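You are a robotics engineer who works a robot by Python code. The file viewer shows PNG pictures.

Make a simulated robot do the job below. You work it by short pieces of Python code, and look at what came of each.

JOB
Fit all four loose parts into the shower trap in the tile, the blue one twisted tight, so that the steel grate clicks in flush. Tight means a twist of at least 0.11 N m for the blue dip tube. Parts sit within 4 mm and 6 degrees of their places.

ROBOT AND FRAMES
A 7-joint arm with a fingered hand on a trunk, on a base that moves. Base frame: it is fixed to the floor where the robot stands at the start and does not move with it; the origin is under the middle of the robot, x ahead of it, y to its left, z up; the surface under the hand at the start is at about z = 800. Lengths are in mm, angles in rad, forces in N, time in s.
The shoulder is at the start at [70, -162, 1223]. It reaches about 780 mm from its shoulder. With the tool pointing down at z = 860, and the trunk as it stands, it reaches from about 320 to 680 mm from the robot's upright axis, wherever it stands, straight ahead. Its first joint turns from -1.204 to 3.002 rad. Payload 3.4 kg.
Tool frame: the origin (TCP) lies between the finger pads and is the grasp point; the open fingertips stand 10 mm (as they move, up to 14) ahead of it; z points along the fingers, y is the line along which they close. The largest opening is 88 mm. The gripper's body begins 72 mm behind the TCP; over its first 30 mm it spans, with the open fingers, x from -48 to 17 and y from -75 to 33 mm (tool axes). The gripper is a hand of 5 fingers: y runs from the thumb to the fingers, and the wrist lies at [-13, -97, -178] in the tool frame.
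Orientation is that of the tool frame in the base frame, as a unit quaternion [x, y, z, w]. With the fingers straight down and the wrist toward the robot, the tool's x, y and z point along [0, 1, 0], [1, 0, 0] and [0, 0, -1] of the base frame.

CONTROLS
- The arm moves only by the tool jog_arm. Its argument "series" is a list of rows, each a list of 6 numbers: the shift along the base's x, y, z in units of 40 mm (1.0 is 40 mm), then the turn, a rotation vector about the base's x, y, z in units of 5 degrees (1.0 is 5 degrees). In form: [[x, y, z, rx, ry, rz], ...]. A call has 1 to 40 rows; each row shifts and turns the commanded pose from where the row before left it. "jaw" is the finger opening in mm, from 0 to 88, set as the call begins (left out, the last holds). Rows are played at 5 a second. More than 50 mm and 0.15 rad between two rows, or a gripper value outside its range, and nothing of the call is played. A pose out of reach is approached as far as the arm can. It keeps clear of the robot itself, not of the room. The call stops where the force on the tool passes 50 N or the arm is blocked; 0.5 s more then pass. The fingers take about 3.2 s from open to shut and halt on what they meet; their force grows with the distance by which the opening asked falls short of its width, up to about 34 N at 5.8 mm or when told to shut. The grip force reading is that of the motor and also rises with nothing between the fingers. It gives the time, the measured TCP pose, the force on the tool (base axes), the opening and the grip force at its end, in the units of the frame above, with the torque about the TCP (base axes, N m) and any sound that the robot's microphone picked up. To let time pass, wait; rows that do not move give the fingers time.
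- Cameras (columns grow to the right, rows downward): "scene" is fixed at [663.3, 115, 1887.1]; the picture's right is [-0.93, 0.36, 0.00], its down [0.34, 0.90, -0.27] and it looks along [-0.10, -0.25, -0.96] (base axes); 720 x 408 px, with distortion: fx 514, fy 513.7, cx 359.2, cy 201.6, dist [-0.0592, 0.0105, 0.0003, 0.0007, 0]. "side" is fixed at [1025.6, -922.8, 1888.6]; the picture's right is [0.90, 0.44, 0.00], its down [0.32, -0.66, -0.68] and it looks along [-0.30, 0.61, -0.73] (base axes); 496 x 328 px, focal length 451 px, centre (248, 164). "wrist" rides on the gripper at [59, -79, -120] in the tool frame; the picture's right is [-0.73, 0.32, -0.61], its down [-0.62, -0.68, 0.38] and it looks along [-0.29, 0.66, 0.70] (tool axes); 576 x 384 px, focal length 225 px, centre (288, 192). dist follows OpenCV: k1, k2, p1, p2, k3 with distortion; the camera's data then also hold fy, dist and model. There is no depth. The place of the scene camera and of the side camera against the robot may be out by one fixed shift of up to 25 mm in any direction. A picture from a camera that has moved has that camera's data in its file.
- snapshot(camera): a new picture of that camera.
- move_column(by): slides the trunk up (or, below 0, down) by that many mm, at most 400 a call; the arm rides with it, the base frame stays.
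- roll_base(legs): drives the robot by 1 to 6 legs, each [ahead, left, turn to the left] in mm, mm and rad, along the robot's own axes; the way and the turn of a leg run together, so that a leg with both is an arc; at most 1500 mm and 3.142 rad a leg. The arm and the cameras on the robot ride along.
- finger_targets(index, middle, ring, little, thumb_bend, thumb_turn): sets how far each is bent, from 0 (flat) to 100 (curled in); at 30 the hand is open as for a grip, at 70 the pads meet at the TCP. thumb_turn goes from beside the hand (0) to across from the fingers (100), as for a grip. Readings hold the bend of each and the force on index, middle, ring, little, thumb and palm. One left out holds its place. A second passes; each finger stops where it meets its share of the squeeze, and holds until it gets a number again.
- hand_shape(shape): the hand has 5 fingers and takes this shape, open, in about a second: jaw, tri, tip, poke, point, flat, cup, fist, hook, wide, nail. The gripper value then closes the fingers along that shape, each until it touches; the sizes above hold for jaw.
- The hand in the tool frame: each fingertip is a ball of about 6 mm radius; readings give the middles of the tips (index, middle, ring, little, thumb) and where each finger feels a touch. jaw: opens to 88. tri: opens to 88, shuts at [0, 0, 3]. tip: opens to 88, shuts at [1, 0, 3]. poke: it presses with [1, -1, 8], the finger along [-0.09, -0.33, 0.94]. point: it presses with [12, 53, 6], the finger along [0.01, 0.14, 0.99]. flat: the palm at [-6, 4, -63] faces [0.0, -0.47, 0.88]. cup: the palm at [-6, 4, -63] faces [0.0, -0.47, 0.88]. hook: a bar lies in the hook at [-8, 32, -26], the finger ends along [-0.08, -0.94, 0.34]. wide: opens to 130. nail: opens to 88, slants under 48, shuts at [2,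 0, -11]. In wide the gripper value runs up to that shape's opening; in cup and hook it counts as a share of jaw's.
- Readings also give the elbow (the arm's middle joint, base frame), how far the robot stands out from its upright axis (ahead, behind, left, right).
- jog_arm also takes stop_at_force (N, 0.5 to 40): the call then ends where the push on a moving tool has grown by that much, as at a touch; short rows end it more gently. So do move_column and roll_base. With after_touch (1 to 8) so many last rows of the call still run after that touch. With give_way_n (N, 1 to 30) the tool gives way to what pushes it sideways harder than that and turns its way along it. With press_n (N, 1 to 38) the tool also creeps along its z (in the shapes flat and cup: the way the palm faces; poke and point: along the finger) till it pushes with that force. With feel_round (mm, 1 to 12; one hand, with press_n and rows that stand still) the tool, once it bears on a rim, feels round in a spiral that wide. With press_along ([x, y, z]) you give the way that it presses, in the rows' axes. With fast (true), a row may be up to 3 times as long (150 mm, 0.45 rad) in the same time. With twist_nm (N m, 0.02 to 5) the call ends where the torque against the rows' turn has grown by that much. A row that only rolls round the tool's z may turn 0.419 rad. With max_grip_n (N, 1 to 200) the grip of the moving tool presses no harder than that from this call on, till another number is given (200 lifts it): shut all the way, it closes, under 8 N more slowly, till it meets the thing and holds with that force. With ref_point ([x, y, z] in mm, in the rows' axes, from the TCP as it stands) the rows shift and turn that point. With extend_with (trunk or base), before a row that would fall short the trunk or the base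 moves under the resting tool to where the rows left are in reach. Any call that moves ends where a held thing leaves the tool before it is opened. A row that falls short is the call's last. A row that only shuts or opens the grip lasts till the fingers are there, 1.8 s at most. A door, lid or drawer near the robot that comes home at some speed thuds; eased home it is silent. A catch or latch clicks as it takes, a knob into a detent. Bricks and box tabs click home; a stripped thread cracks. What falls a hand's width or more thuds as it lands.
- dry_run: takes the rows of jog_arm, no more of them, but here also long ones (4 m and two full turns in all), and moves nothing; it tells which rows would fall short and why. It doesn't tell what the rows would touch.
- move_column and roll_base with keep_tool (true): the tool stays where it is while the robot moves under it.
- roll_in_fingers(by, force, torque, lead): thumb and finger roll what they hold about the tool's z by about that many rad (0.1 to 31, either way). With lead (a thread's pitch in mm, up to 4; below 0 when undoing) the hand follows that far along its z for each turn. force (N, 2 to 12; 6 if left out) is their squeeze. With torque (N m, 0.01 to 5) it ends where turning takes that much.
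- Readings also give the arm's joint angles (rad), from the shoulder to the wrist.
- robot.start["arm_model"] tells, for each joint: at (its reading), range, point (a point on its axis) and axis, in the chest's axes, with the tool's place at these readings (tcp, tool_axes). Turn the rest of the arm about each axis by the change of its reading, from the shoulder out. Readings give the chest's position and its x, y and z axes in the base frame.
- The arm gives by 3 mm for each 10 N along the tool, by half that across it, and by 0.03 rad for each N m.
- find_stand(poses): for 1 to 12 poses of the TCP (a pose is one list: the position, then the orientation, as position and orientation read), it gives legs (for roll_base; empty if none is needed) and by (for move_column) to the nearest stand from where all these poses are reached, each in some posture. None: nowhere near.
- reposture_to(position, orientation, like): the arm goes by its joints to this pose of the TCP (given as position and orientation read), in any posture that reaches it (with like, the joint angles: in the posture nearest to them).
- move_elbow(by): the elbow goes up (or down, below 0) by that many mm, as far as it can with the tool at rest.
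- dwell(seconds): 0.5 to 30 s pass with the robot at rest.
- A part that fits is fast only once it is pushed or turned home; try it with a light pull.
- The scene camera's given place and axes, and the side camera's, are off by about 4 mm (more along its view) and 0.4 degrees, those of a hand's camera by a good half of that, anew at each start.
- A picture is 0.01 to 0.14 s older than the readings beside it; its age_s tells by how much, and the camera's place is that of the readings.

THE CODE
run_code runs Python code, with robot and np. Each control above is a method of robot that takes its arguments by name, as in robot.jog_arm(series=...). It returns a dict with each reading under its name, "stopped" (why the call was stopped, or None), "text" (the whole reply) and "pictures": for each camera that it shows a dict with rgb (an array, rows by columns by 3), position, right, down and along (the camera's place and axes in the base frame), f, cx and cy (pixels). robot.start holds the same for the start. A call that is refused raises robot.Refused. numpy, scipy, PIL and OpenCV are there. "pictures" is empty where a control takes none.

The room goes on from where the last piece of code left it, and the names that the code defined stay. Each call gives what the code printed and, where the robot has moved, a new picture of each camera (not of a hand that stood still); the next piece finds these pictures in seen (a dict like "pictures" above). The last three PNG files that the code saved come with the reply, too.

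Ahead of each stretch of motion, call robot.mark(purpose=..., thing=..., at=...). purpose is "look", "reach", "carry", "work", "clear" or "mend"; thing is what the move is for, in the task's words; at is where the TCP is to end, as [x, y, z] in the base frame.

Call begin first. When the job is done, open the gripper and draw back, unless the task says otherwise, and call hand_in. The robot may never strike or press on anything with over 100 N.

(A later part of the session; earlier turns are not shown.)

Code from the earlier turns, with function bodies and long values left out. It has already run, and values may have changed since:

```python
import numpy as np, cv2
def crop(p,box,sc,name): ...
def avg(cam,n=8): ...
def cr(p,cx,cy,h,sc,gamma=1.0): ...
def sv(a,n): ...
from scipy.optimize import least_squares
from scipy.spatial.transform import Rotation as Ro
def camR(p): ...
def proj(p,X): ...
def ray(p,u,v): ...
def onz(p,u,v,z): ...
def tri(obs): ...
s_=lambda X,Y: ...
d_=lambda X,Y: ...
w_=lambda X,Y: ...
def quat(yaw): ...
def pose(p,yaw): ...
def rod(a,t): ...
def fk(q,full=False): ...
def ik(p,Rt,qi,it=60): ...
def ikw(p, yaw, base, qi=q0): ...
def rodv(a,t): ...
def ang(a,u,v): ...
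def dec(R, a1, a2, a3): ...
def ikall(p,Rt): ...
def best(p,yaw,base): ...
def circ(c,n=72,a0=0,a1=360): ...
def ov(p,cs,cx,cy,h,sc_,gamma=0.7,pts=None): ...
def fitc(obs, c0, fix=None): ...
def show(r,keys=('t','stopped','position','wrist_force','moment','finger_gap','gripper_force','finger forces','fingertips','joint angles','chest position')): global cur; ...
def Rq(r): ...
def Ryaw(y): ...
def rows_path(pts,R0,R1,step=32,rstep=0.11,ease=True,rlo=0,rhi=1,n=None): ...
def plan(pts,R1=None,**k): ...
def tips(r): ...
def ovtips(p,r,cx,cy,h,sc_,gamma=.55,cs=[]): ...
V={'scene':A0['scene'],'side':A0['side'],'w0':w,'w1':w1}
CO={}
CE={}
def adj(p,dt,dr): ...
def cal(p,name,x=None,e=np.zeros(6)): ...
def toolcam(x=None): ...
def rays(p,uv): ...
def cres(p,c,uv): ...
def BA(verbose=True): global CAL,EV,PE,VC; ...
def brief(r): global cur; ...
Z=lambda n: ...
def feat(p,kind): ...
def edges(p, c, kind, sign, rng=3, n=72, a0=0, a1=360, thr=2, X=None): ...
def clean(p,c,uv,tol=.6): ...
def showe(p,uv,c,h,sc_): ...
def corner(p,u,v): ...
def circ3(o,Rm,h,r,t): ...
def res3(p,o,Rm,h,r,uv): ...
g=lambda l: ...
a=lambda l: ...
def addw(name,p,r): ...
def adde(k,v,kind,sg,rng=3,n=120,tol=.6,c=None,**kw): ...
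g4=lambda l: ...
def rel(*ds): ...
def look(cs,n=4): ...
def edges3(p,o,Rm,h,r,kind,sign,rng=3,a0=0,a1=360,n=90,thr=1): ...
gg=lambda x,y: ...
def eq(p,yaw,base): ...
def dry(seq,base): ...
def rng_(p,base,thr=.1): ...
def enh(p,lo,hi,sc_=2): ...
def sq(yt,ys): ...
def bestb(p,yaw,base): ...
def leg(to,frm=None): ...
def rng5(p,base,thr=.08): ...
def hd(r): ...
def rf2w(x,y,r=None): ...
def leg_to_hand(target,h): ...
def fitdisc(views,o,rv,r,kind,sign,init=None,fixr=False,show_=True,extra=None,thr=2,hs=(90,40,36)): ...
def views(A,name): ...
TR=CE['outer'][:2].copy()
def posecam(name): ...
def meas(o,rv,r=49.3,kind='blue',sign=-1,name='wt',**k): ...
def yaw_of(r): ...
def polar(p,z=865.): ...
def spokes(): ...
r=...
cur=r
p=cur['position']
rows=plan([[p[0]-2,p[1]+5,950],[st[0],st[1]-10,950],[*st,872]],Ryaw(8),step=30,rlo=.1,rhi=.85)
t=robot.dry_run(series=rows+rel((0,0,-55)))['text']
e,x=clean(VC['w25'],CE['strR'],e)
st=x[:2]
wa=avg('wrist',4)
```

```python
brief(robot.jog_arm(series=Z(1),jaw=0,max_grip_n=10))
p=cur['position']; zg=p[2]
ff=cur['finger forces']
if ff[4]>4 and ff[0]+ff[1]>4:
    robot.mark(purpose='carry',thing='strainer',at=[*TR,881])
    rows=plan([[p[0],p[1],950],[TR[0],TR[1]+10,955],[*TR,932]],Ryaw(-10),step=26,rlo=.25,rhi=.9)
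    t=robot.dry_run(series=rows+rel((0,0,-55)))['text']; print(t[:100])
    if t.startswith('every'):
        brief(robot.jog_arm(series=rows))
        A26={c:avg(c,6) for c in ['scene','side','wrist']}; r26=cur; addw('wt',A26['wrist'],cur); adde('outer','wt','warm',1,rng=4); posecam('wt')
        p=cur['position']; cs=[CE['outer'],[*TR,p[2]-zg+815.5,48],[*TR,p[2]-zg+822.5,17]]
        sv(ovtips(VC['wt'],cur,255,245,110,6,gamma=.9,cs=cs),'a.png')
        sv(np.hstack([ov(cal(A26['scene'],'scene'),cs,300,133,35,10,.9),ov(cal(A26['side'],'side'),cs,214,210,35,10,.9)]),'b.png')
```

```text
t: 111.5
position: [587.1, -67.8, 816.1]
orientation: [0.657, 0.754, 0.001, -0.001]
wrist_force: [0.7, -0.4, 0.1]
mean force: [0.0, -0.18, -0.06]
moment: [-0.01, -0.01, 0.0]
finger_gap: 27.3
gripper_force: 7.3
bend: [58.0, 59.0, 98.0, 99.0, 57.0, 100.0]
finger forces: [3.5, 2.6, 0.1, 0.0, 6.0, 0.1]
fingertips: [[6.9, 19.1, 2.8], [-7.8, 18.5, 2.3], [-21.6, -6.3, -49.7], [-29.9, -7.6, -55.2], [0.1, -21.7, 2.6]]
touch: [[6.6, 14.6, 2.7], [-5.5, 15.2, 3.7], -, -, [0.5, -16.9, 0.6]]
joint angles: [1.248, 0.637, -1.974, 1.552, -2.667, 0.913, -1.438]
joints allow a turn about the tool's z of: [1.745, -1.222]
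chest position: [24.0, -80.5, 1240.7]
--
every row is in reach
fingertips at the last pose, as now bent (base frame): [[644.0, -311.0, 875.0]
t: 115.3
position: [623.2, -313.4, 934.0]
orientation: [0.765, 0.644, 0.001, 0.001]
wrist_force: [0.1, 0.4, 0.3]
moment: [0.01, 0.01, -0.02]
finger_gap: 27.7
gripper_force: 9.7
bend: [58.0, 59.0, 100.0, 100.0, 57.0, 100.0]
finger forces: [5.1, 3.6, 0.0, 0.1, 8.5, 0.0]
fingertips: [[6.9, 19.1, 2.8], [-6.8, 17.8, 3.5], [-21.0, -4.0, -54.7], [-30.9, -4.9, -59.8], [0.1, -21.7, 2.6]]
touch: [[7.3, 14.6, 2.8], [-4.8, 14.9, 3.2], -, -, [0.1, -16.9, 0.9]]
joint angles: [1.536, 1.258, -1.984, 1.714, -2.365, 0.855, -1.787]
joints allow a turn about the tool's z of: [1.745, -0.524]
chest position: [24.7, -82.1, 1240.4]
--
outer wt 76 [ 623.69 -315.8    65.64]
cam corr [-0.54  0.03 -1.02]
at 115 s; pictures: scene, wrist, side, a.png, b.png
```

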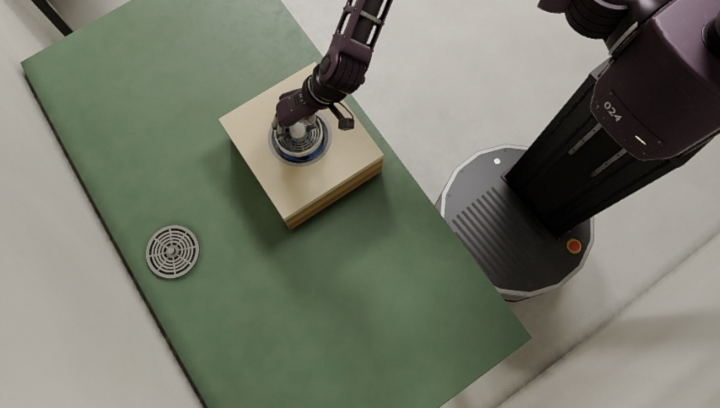

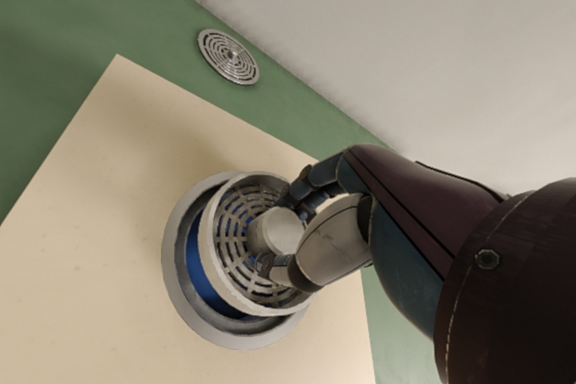

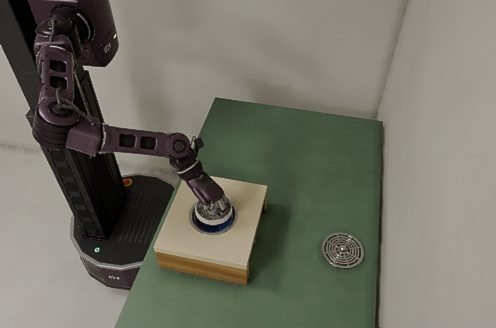

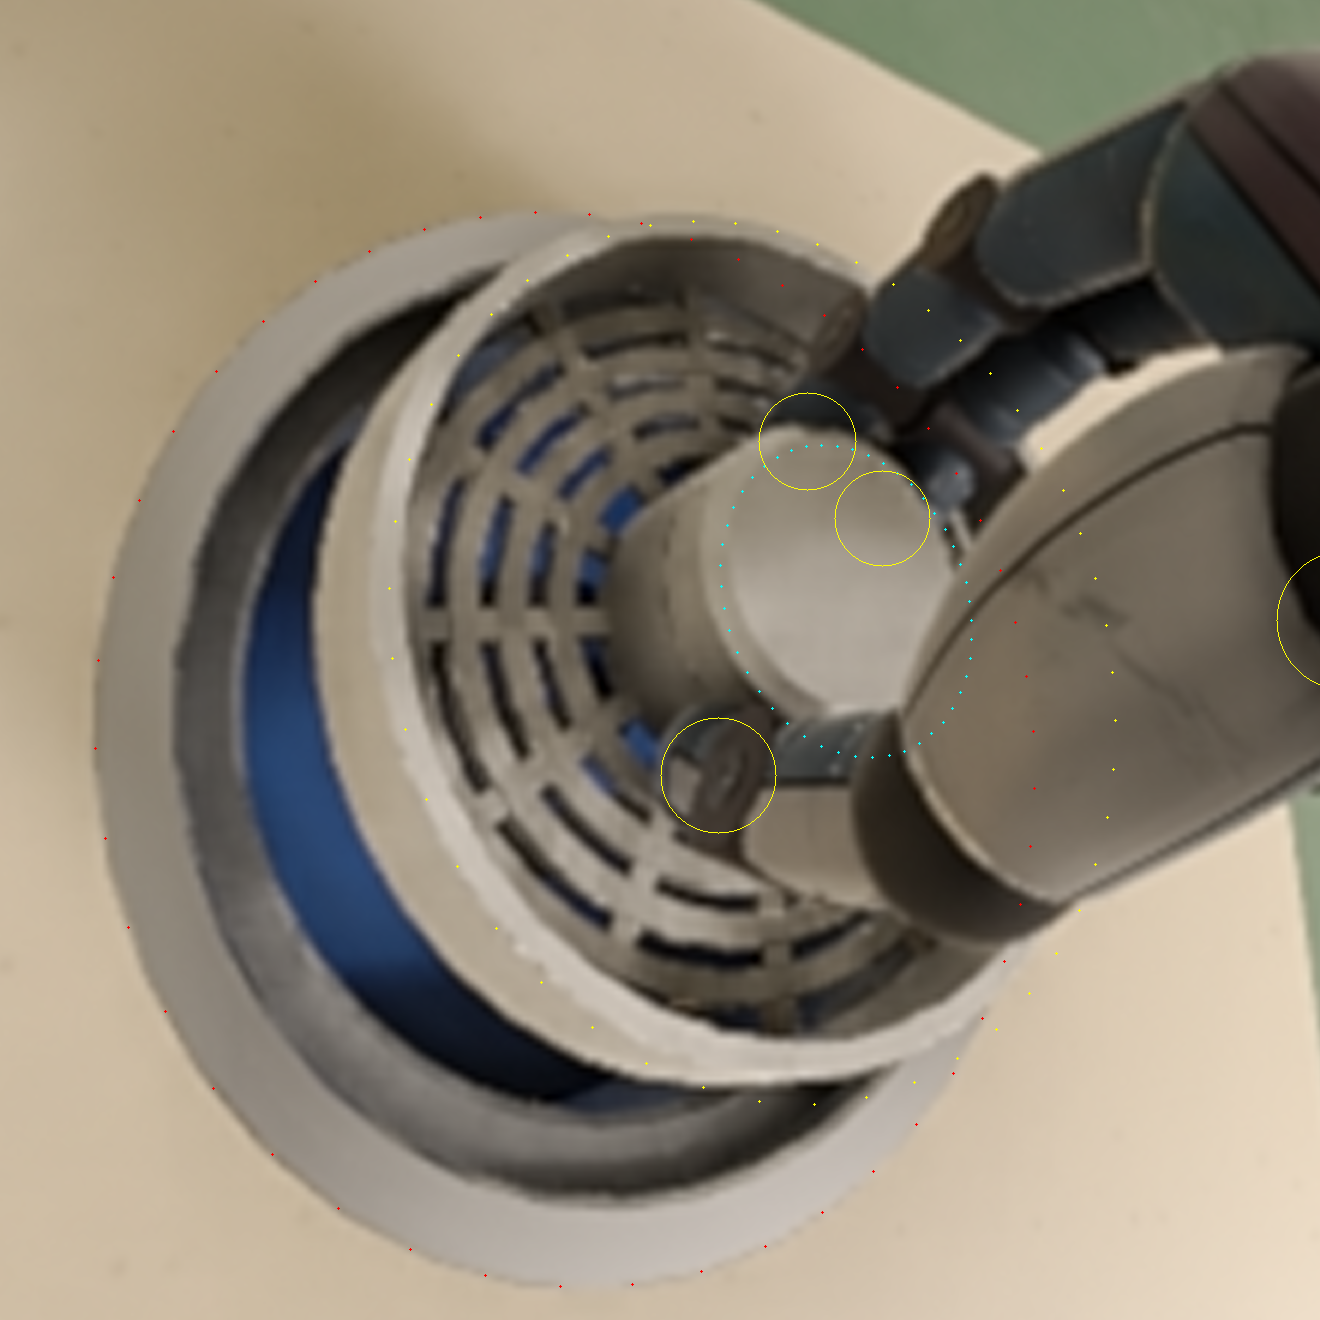

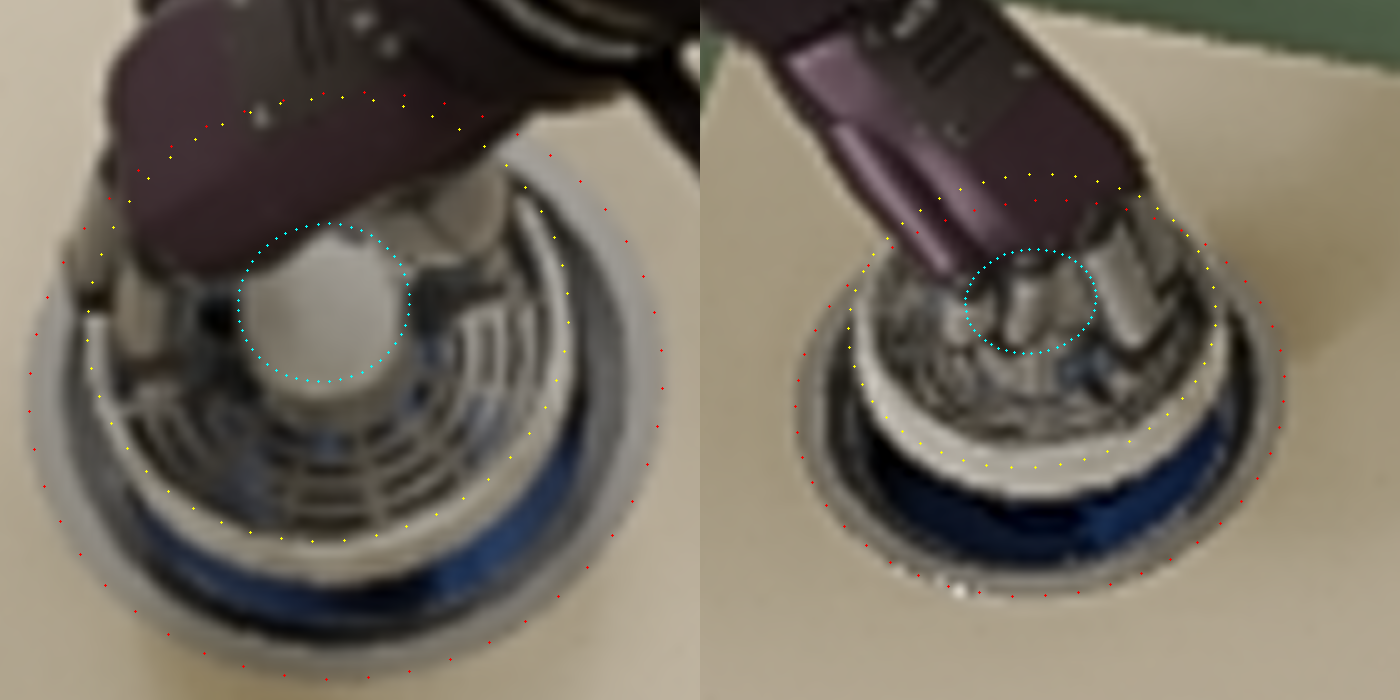

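```python
vs=views(A26,'wt')
botE=[[(145+x/6,135+y/6) for x,y in [(345,435),(312,580),(330,730),(400,890),(480,995),(590,1065)]],
      [(265+x/10,98+y/10) for x,y in [(170,525),(250,572),(340,587),(440,567),(520,510)]],
      [(179+(x-700)/10,175+y/10) for x,y in [(885,435),(950,483),(1040,500),(1130,480),(1200,428)]]]
rimE=[(145+x/6,135+y/6) for x,y in [(670,236),(560,270),(470,350),(415,480),(408,600),(440,730),(520,885),(640,992),(810,1040),(930,1005),(800,262)]]
def f(x):
    Rm=Ro.from_rotvec([x[3],x[4],0]).as_matrix()
    return np.concatenate([res3(p,x[:3],Rm,0,x[5],e) for p,e in zip(vs,botE)]+[res3(vs[0],x[:3],Rm,x[6],x[7],rimE),[(x[6]-14.5)/1]])
s=least_squares(f,[*TR,918,0,0,48,15,45],x_scale=[1,1,1,.02,.02,1,1,1]); xs=s.x; print(xs,np.degrees(xs[3:5]),s.fun.std(),TR)
```

```text
[ 623.46 -312.63  918.      0.01    0.06   48.41   14.03   44.8 ] [0.78 3.17] 0.4942495662378155 [ 622.6  -315.17]
at 115 s; pictures: none, as the robot has not moved
```

```python
ref=xs[:3]-np.array(cur['position']); d=(TR-xs[:2])/3
rows=rel((d[0],d[1],-4,-.25,-.93))*3+rel((0,0,-4))*8+rel((0,0,-2.2))*7
brief(robot.jog_arm(series=rows,ref_point=ref.tolist(),stop_at_force=4))
def look2(cs,gamma=.8):
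    A={c:avg(c,6) for c in ['scene','side','wrist']}; addw('wt',A['wrist'],cur); adde('outer','wt','warm',1,rng=4); posecam('wt')
    sv(ovtips(VC['wt'],cur,265,245,120,5.5,gamma=gamma,cs=cs),'a.png')
    sv(np.hstack([ov(cal(A['scene'],'scene'),cs,300,135,35,10,gamma),ov(cal(A['side'],'side'),cs,214,213,35,10,gamma)]),'b.png'); return A
A27=look2([CE['outer'],[*TR,865+14.5,48.3],[*TR,865+22.3,17]])
```

```text
t: 119.1
position: [622.1, -315.2, 881.0]
orientation: [0.765, 0.643, 0.014, 0.021]
wrist_force: [0.3, -0.1, 0.7]
moment: [-0.01, 0.06, -0.02]
finger_gap: 27.4
gripper_force: 10.3
bend: [58.0, 59.0, 100.0, 100.0, 57.0, 100.0]
finger forces: [5.0, 4.0, 0.0, 0.0, 8.9, 0.0]
fingertips: [[6.9, 19.1, 2.8], [-6.8, 17.8, 3.5], [-21.0, -4.0, -54.7], [-30.9, -4.9, -59.8], [0.2, -20.3, 1.6]]
touch: [[6.6, 15.7, 3.5], [-4.1, 15.0, 1.8], -, -, [0.1, -16.6, 2.1]]
joint angles: [1.374, 1.206, -1.983, 1.649, -2.59, 0.764, -1.58]
joints allow a turn about the tool's z of: [1.92, -0.524]
chest position: [24.4, -82.0, 1240.3]
stopped in row 17: the force on the tool changed by as much as was asked; the commanded pose now lies on the row's line, as far along as the tool got
--
outer wt 91 [ 621.43 -314.06   64.52]
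cam corr [ 0.21 -0.49  0.69]
at 119 s; pictures: scene, wrist, side, a.png, b.png
```

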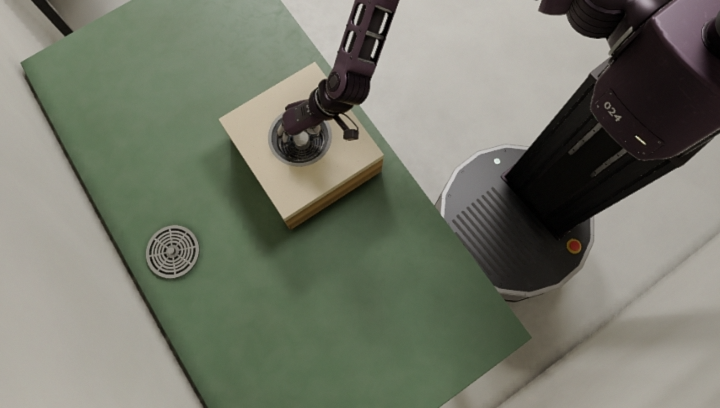

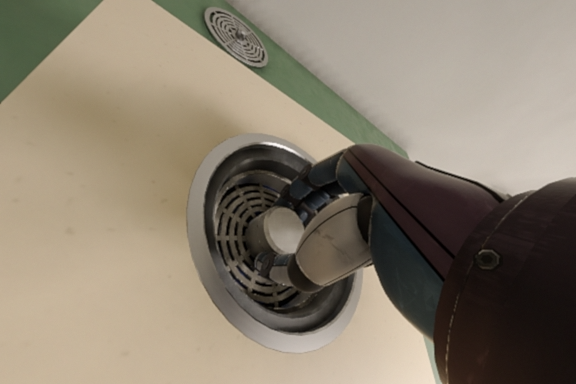

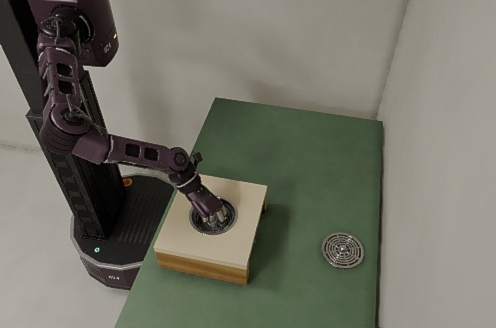

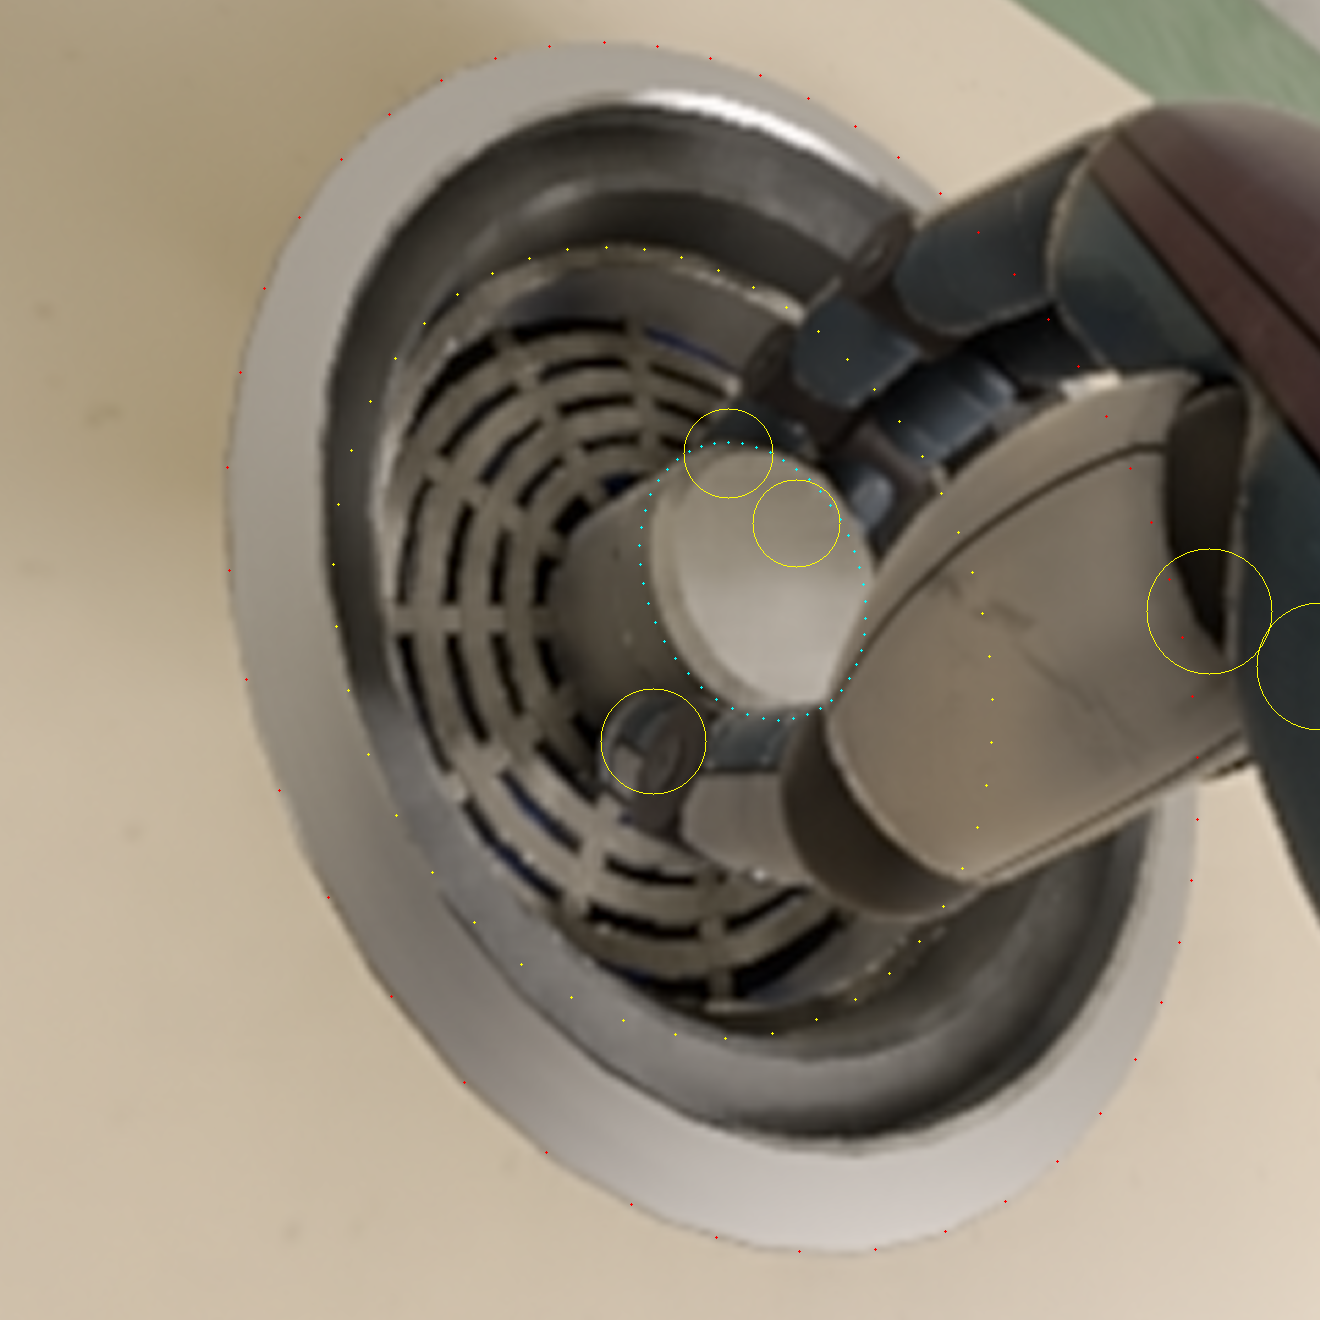

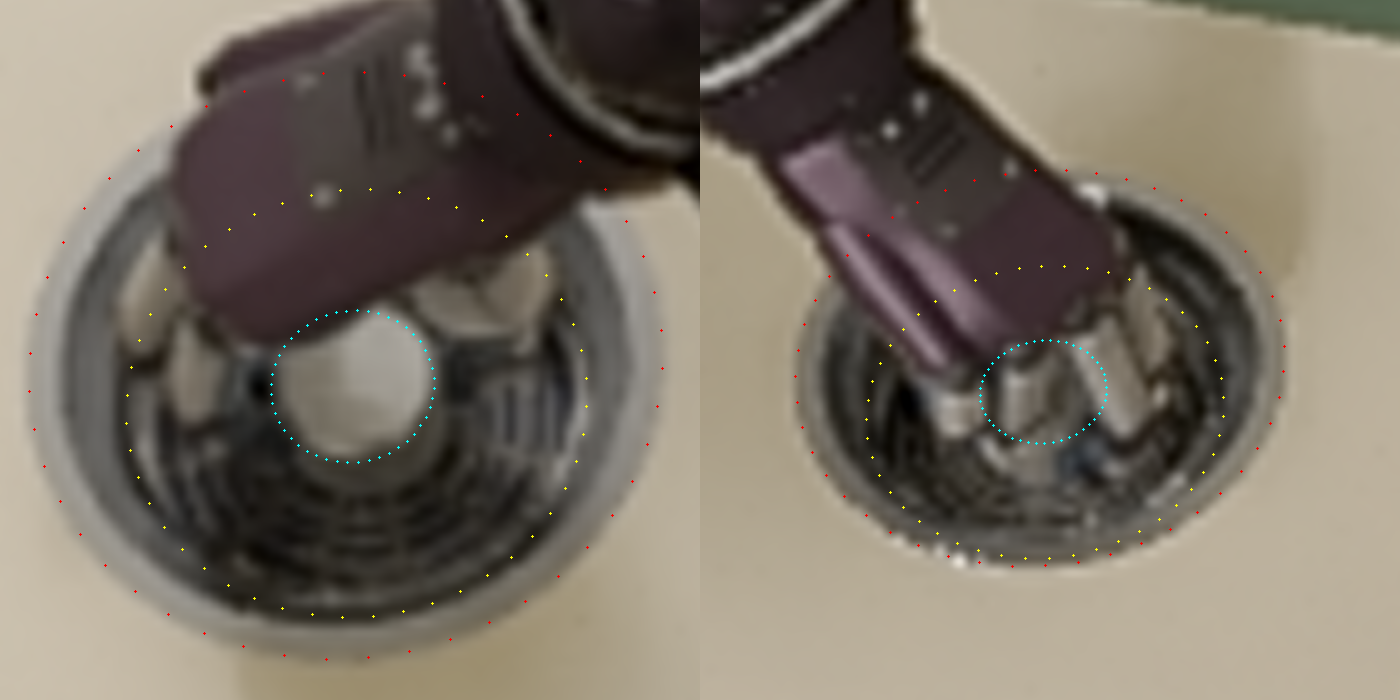

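```python
robot.mark(purpose='clear',thing='strainer',at=[*TR,980])
p=cur['position']
rows=Z(3)+rel((0,0,3),(0,0,7),(0,0,12))+rows_path([[p[0],p[1],p[2]+22],[p[0]+12,p[1]-12,980]],Rq(cur),Ryaw(-18),n=4,ease=False)
brief(robot.jog_arm(series=rows,jaw=42))
A28=look2([CE['outer'],[*TR,865+14.5,48.3],[*TR,865+22.3,17]])
G=CE['grate']; print(G)
ims=[]
for v in ['w9','w7','w10']:
    p_=VC[v]; c=proj(p_,G[:3])[0].round(); ims.append(ov(p_,[[G[0],G[1],805,57],[G[0],G[1],815,7.5],[G[0],G[1],805,7.5]],c[0],c[1],30,9,.8))
sv(np.hstack(ims),'c.png')
```

```text
t: 122.3
position: [633.1, -328.9, 978.8]
orientation: [0.809, 0.588, 0.001, 0.001]
wrist_force: [0.0, 0.1, -0.2]
moment: [-0.01, 0.02, -0.03]
finger_gap: 42.5
gripper_force: 0.1
bend: [51.0, 51.0, 95.0, 96.0, 50.0, 100.0]
finger forces: [0.1, 0.0, 0.0, 0.0, 0.0, 0.0]
fingertips: [[8.6, 26.5, 2.6], [-6.4, 26.8, 3.2], [-21.2, -6.1, -46.1], [-30.4, -7.0, -52.6], [0.0, -27.6, 2.2]]
joint angles: [1.592, 1.281, -1.885, 1.716, -2.269, 1.031, -1.812]
joints allow a turn about the tool's z of: [1.396, -0.698]
chest position: [24.6, -82.0, 1240.4]
--
outer wt 111 [ 623.05 -315.17   65.  ]
cam corr [-0.52  0.22  0.38]
[ 961.08 -206.29  802.01   58.39]
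at 122 s; pictures: scene, wrist, side, a.png, b.png, c.png
```

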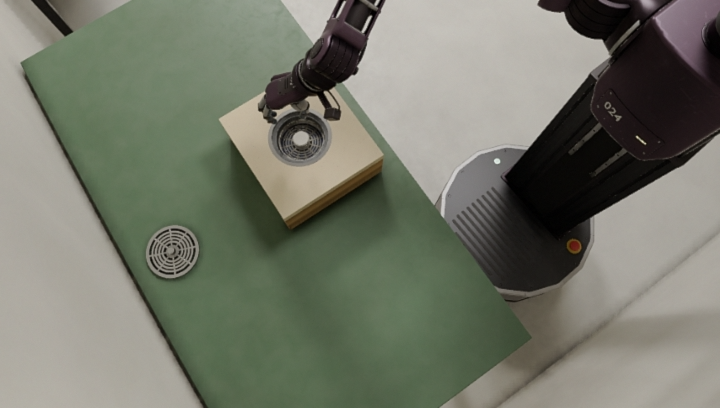

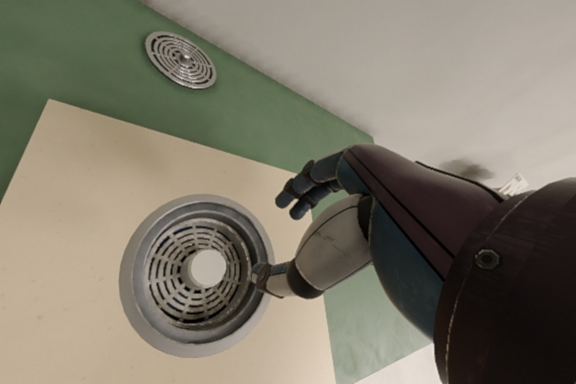

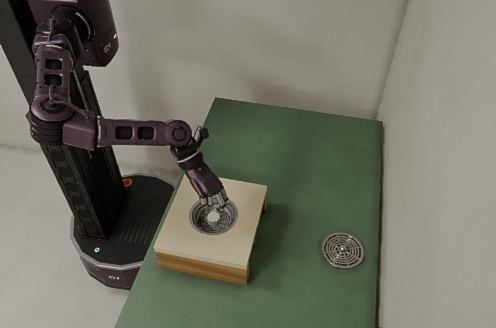

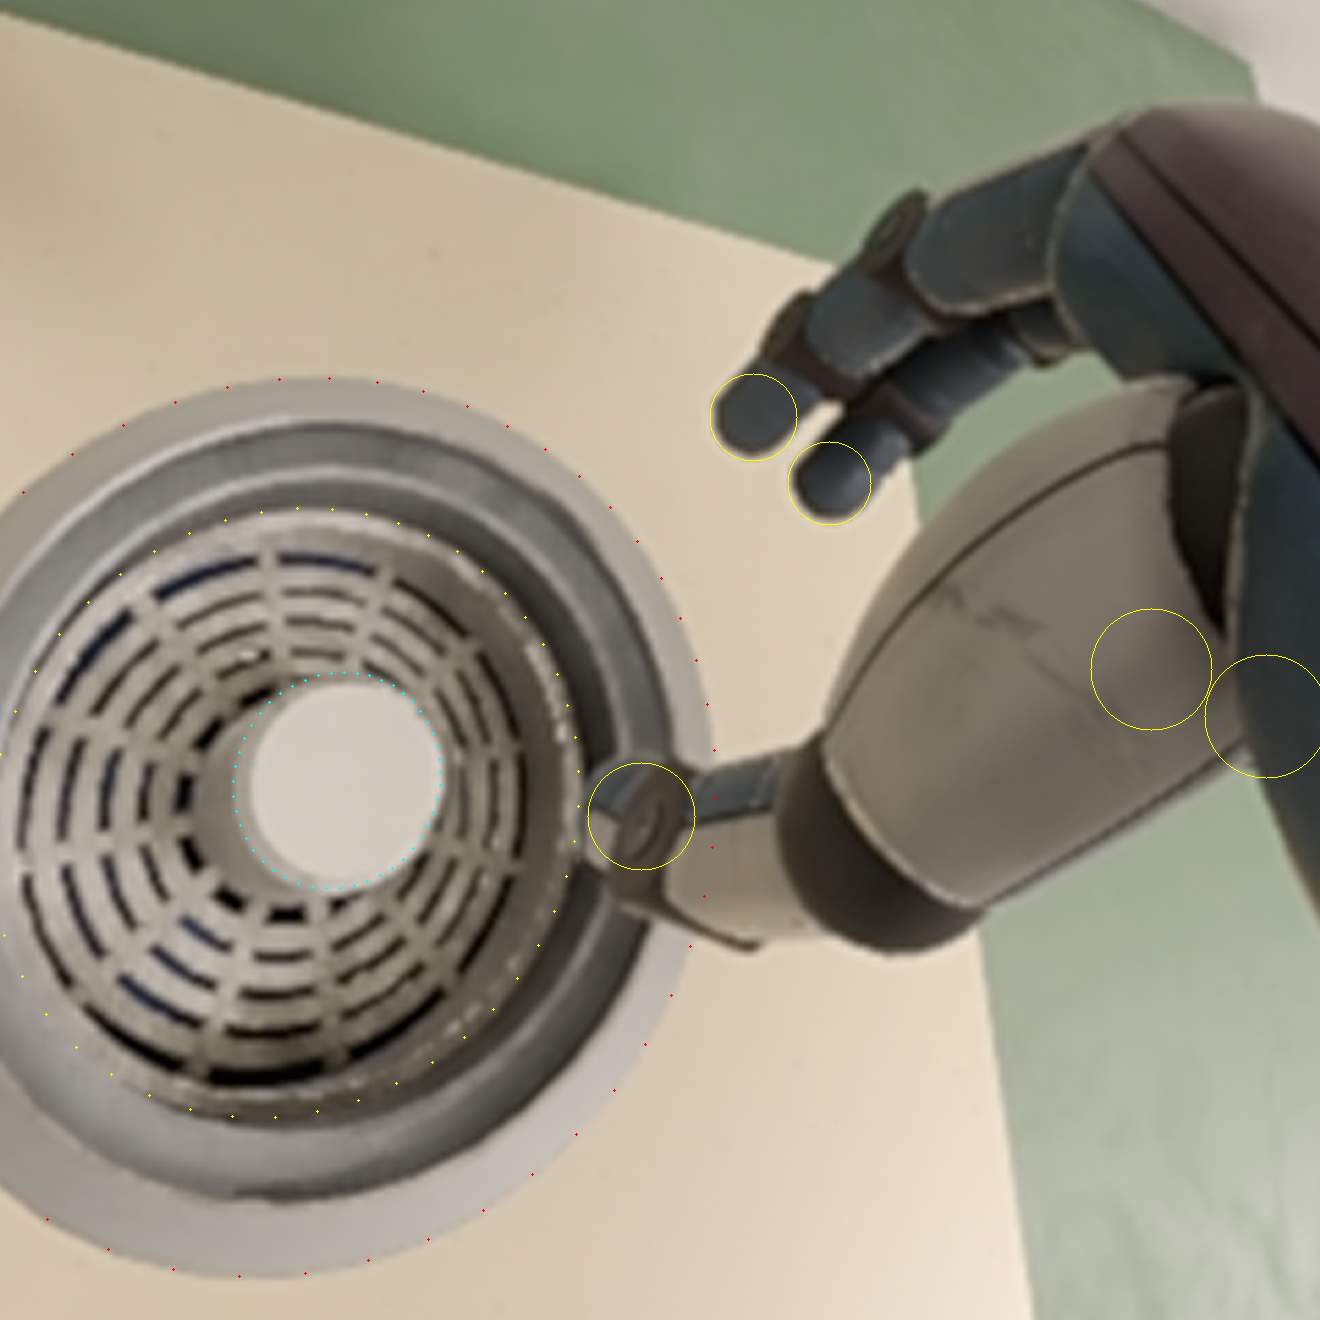

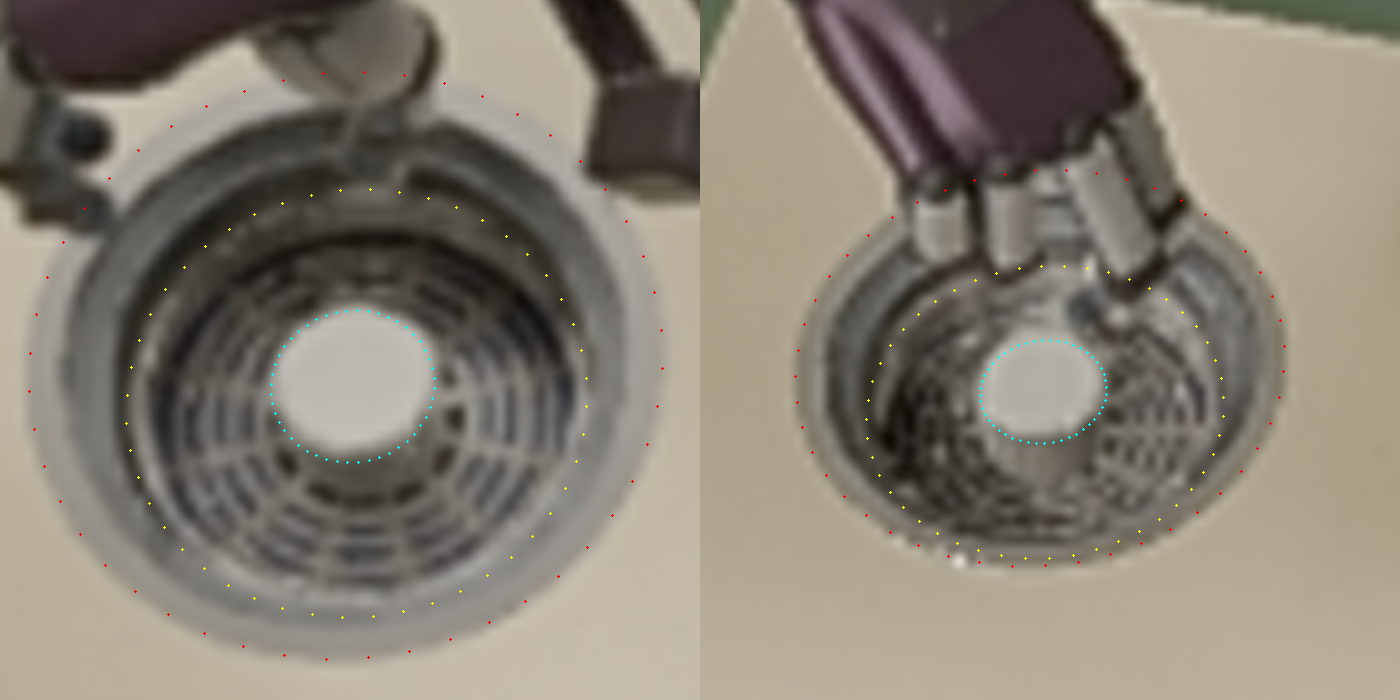

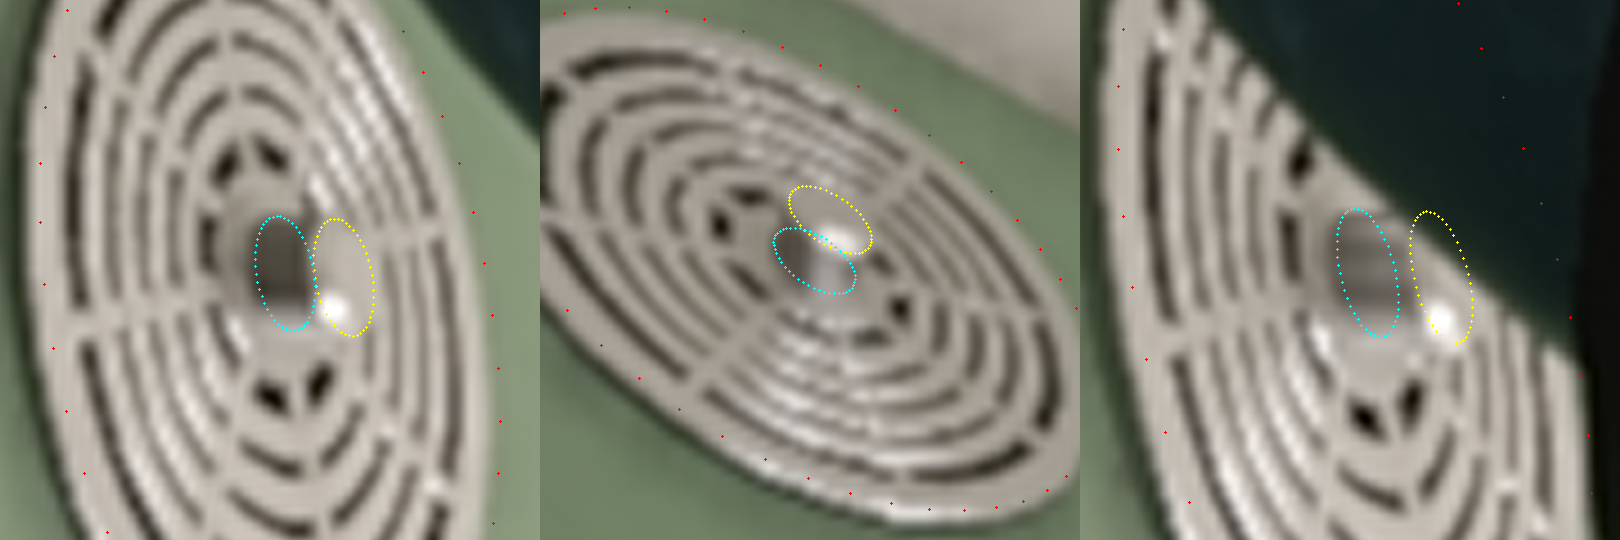

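```python
G=CE['grate'][:2].copy()
B=(161,-272,51)
for P,Y,z in [([*G,980],0,1240),([*G,814],0,1115)]:
    print(bestb(P,Y,(*B,z)))
robot.mark(purpose='reach',thing='steel grate',at=[*G,814])
x,y,_=cur['robot x, y, heading']
show(robot.roll_base(legs=[leg(B,(x,y,np.radians(hd(cur))))]))
rows=plan([[*G,980]],Ryaw(-2),step=28)
t=robot.dry_run(series=rows+rel((0,0,-45)))['text']; print(t[:300])
```

```text
(np.float64(0.6075548274379217), array([ 1.5 ,  1.03, -1.86,  0.76, -1.82,  0.81, -2.3 ]), array([ 637.78, -336.75, 1219.79]), np.float64(550.9928890130909))
(np.float64(0.6150763972099671), array([ 1.39,  0.97, -1.86,  0.65, -1.76,  0.71, -2.32]), array([ 635.91, -321.12, 1071.99]), np.float64(558.6063151298885))
t: 124.7
position: [809.3, -139.8, 979.5]
orientation: [0.605, 0.796, -0.001, 0.001]
wrist_force: [-0.4, -0.2, 0.4]
moment: [-0.01, 0.0, 0.01]
finger_gap: 42.5
gripper_force: 0.0
shape: tri
bend: [51.0, 51.0, 95.0, 96.0, 50.0, 100.0]
finger forces: [0.0, 0.0, 0.0, 0.0, 0.1, 0.0]
fingertips: [[8.6, 26.5, 2.6], [-6.4, 26.8, 3.2], [-21.2, -6.1, -46.1], [-30.4, -7.0, -52.6], [0.0, -27.6, 2.2]]
joint angles: [1.593, 1.279, -1.885, 1.716, -2.269, 1.033, -1.813]
elbow: [625.4, -412.7, 1233.4]
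trunk travel left (down, up): [-727.0, 213.0]
robot x, y, heading: [161.0, -265.1, 0.888]
stands out: [557.0, 261.0, 261.0, 517.0]
chest position: [165.4, -268.8, 1241.1]
chest axes: [[0.6325, 0.7746, -0.0007], [-0.7746, 0.6325, 0.0028], [0.0026, -0.0012, 1.0]]
every row is in reach
fingertips at the last pose, as now bent (base frame): [[988.0, -198.0, 932.0], [988.0, -213.0, 932.0], [954.0, -226.0, 981.0], [953.0, -235.0, 987.0], [933.0, -204.0, 933.0]]
at 125 s; pictures: scene, wrist, side
```

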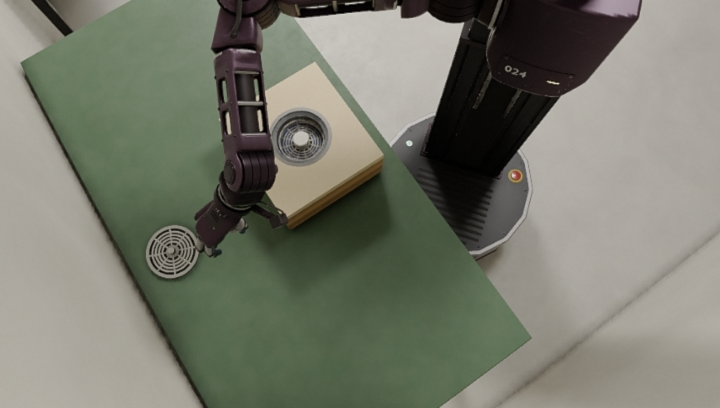

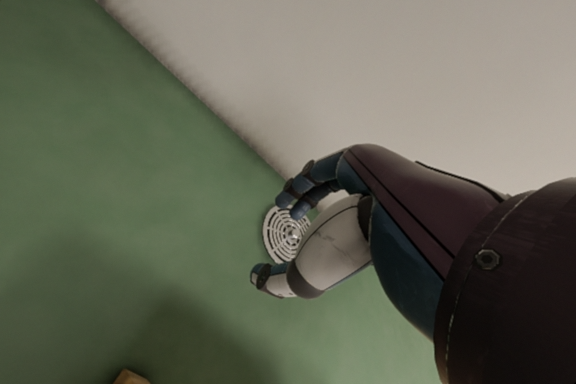

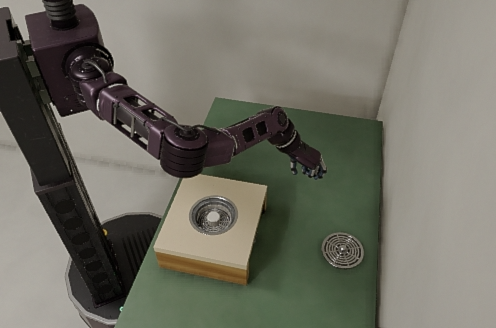

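```python
brief(robot.jog_arm(series=rows,jaw=32))
show(robot.move_column(by=-122))
A29={c:avg(c,8) for c in ['scene','side','wrist']}; r29=cur; addw('w29',A29['wrist'],r29)
e=edges(VC['w29'],[*G,804,57],'lum',-1,rng=4,n=120); e,x=clean(VC['w29'],[*G,804,57],e); print(x,len(e))
gx=x
sv(ovtips(VC['w29'],r29,250,245,85,8,gamma=.9,cs=[[*x[:2],804,x[2]],[*x[:2],815.5,7.5],[*x[:2],804,7.5]]),'a.png')
```

```text
t: 126.6
position: [959.1, -202.9, 982.2]
orientation: [0.72, 0.694, -0.001, 0.0]
wrist_force: [-0.4, -0.9, 0.1]
moment: [0.01, -0.02, -0.04]
finger_gap: 30.8
gripper_force: 0.1
bend: [55.0, 55.0, 95.0, 96.0, 56.0, 100.0]
finger forces: [0.1, 0.1, 0.1, 0.0, 0.1, 0.1]
fingertips: [[7.4, 21.8, 4.7], [-7.1, 21.0, 3.5], [-21.2, -6.1, -46.1], [-31.2, -6.8, -51.3], [0.1, -21.9, 3.2]]
joint angles: [1.496, 1.059, -1.808, 0.845, -1.923, 0.866, -2.199]
joints allow a turn about the tool's z of: [0.524, -0.349]
chest position: [165.3, -268.6, 1241.1]
--
t: 128.6
position: [959.0, -204.3, 858.9]
orientation: [0.72, 0.694, -0.001, 0.002]
wrist_force: [0.1, 0.4, 0.3]
moment: [0.01, -0.01, 0.01]
finger_gap: 30.8
gripper_force: 0.0
shape: tri
bend: [55.0, 55.0, 95.0, 96.0, 56.0, 100.0]
finger forces: [0.0, 0.1, 0.1, 0.0, 0.1, 0.1]
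fingertips: [[7.4, 21.8, 4.7], [-7.1, 21.0, 3.5], [-21.2, -6.1, -46.1], [-31.2, -6.8, -51.3], [0.1, -21.9, 3.2]]
joint angles: [1.536, 1.058, -1.881, 0.85, -1.894, 0.852, -2.189]
elbow: [638.8, -343.6, 1102.9]
trunk travel left (down, up): [-605.0, 335.0]
robot x, y, heading: [161.1, -265.2, 0.888]
stands out: [593.0, 261.0, 261.0, 626.0]
chest position: [165.0, -269.4, 1115.9]
chest axes: [[0.6324, 0.7746, -0.0006], [-0.7746, 0.6324, 0.0024], [0.0023, -0.0011, 1.0]]
[ 960.12 -205.19   57.08] 106
at 129 s; pictures: scene, wrist, side, a.png
```

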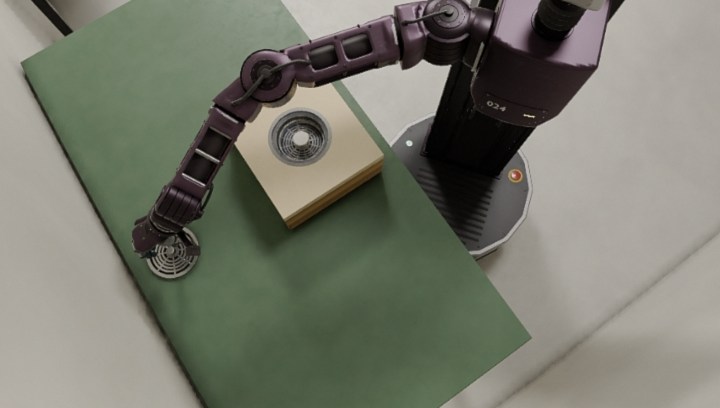

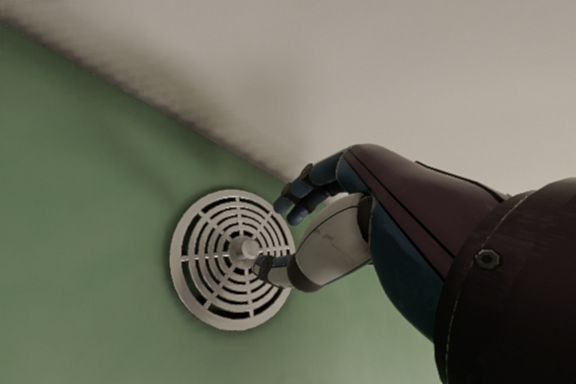

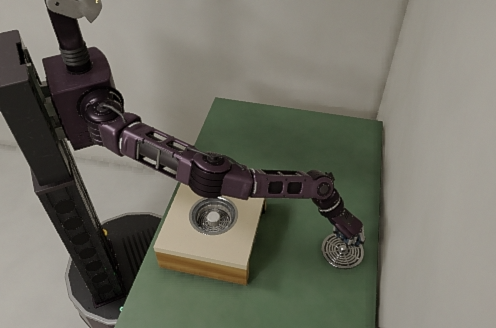

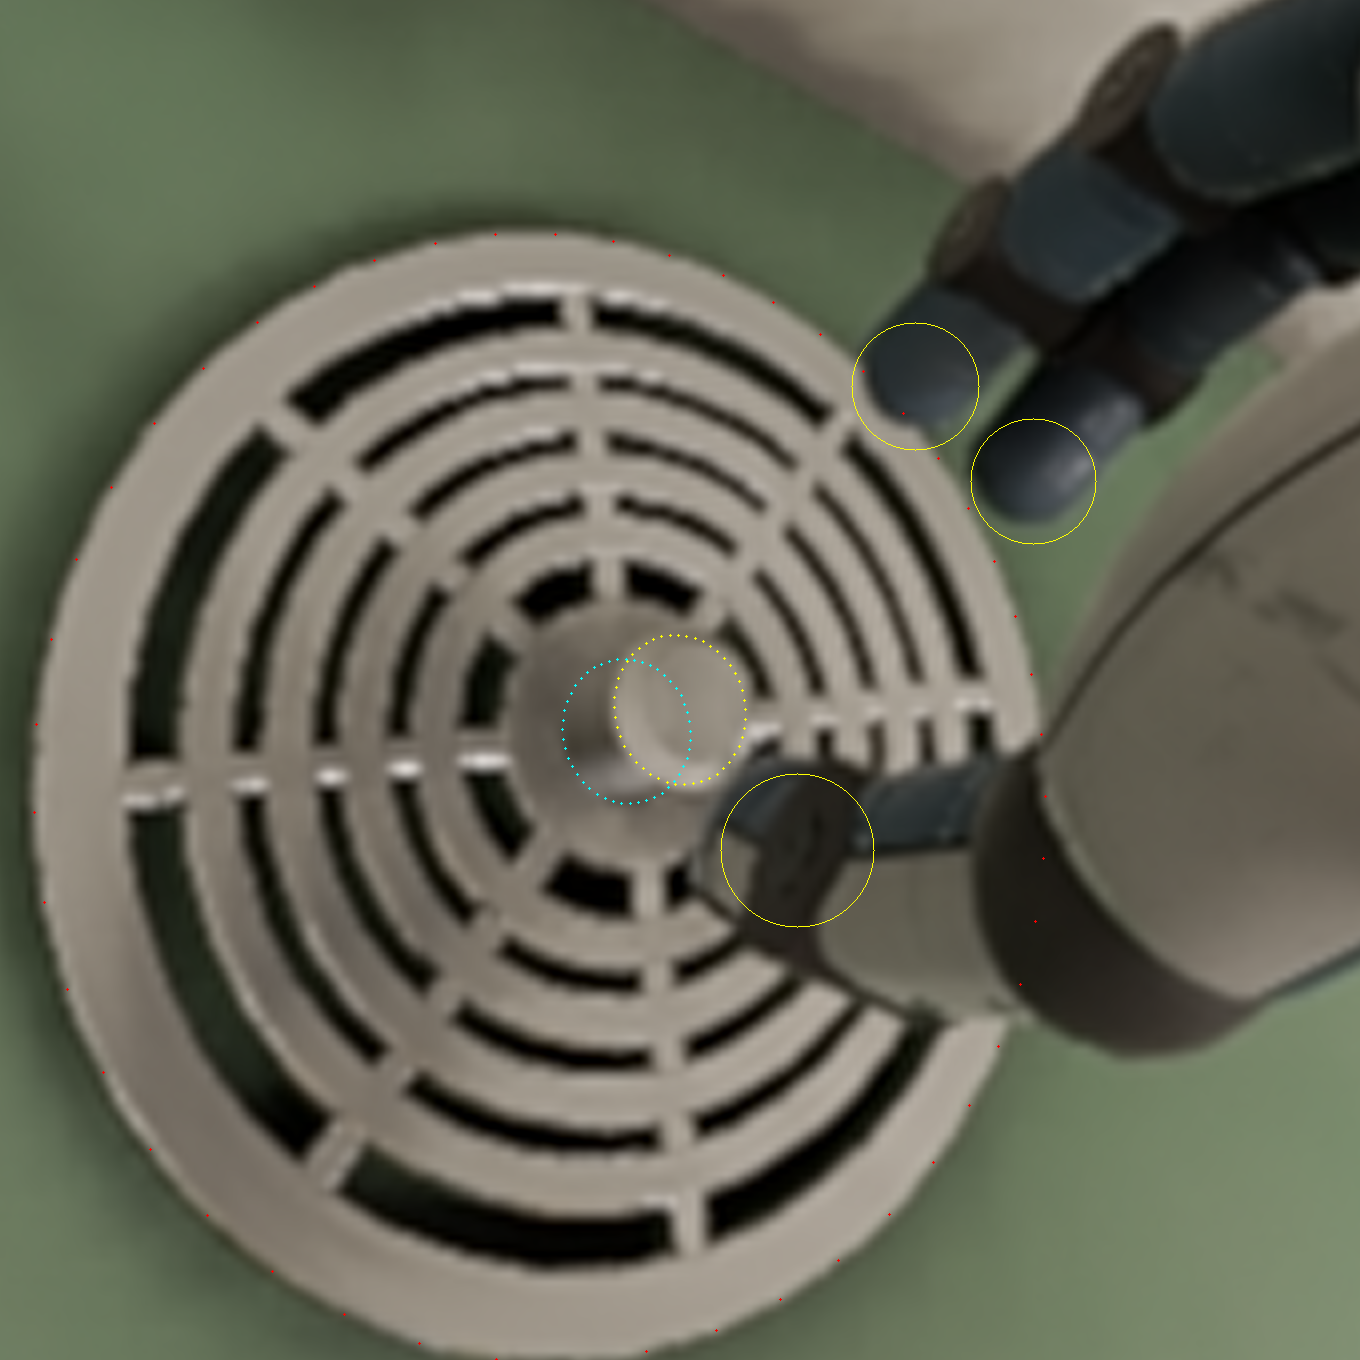

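```python
G=gx[:2]+[-.2,.3]
rows=plan([[*G,840],[*G,820]],step=5,ease=False)+rel((0,0,-1.5))*5
print(robot.dry_run(series=rows)['text'][:60])
brief(robot.jog_arm(series=rows,stop_at_force=2.5,jaw=28))
wa=avg('wrist',6)
sv(ovtips(cal(wa,'w'),cur,270,235,85,8,gamma=.9,cs=[[*G,804,57.1],[*G,815.5,7.5],[*G,804,7.5]]),'a.png')
```

```text
every row is in reach
fingertips at the last pose, as now be
t: 131.7
position: [959.4, -204.2, 815.8]
orientation: [0.719, 0.695, 0.0, 0.002]
wrist_force: [0.5, -0.1, 1.5]
moment: [0.0, -0.01, 0.0]
finger_gap: 28.7
gripper_force: 0.1
bend: [57.0, 57.0, 95.0, 96.0, 56.0, 100.0]
finger forces: [0.0, 0.6, 0.1, 0.0, 0.0, 0.0]
fingertips: [[7.1, 20.7, 2.8], [-7.2, 20.4, 3.4], [-21.2, -6.1, -46.1], [-30.8, -6.6, -51.0], [0.3, -20.9, 2.9]]
touch: [-, [-10.8, 19.3, 9.5], -, -, -]
joint angles: [1.415, 1.002, -1.873, 0.75, -1.861, 0.75, -2.185]
joints allow a turn about the tool's z of: [0.524, -0.349]
chest position: [165.1, -269.4, 1115.8]
stopped in row 13: the force on the tool changed by as much as was asked; the commanded pose now lies on the row's line, as far along as the tool got
--
at 132 s; pictures: scene, wrist, side, a.png
```

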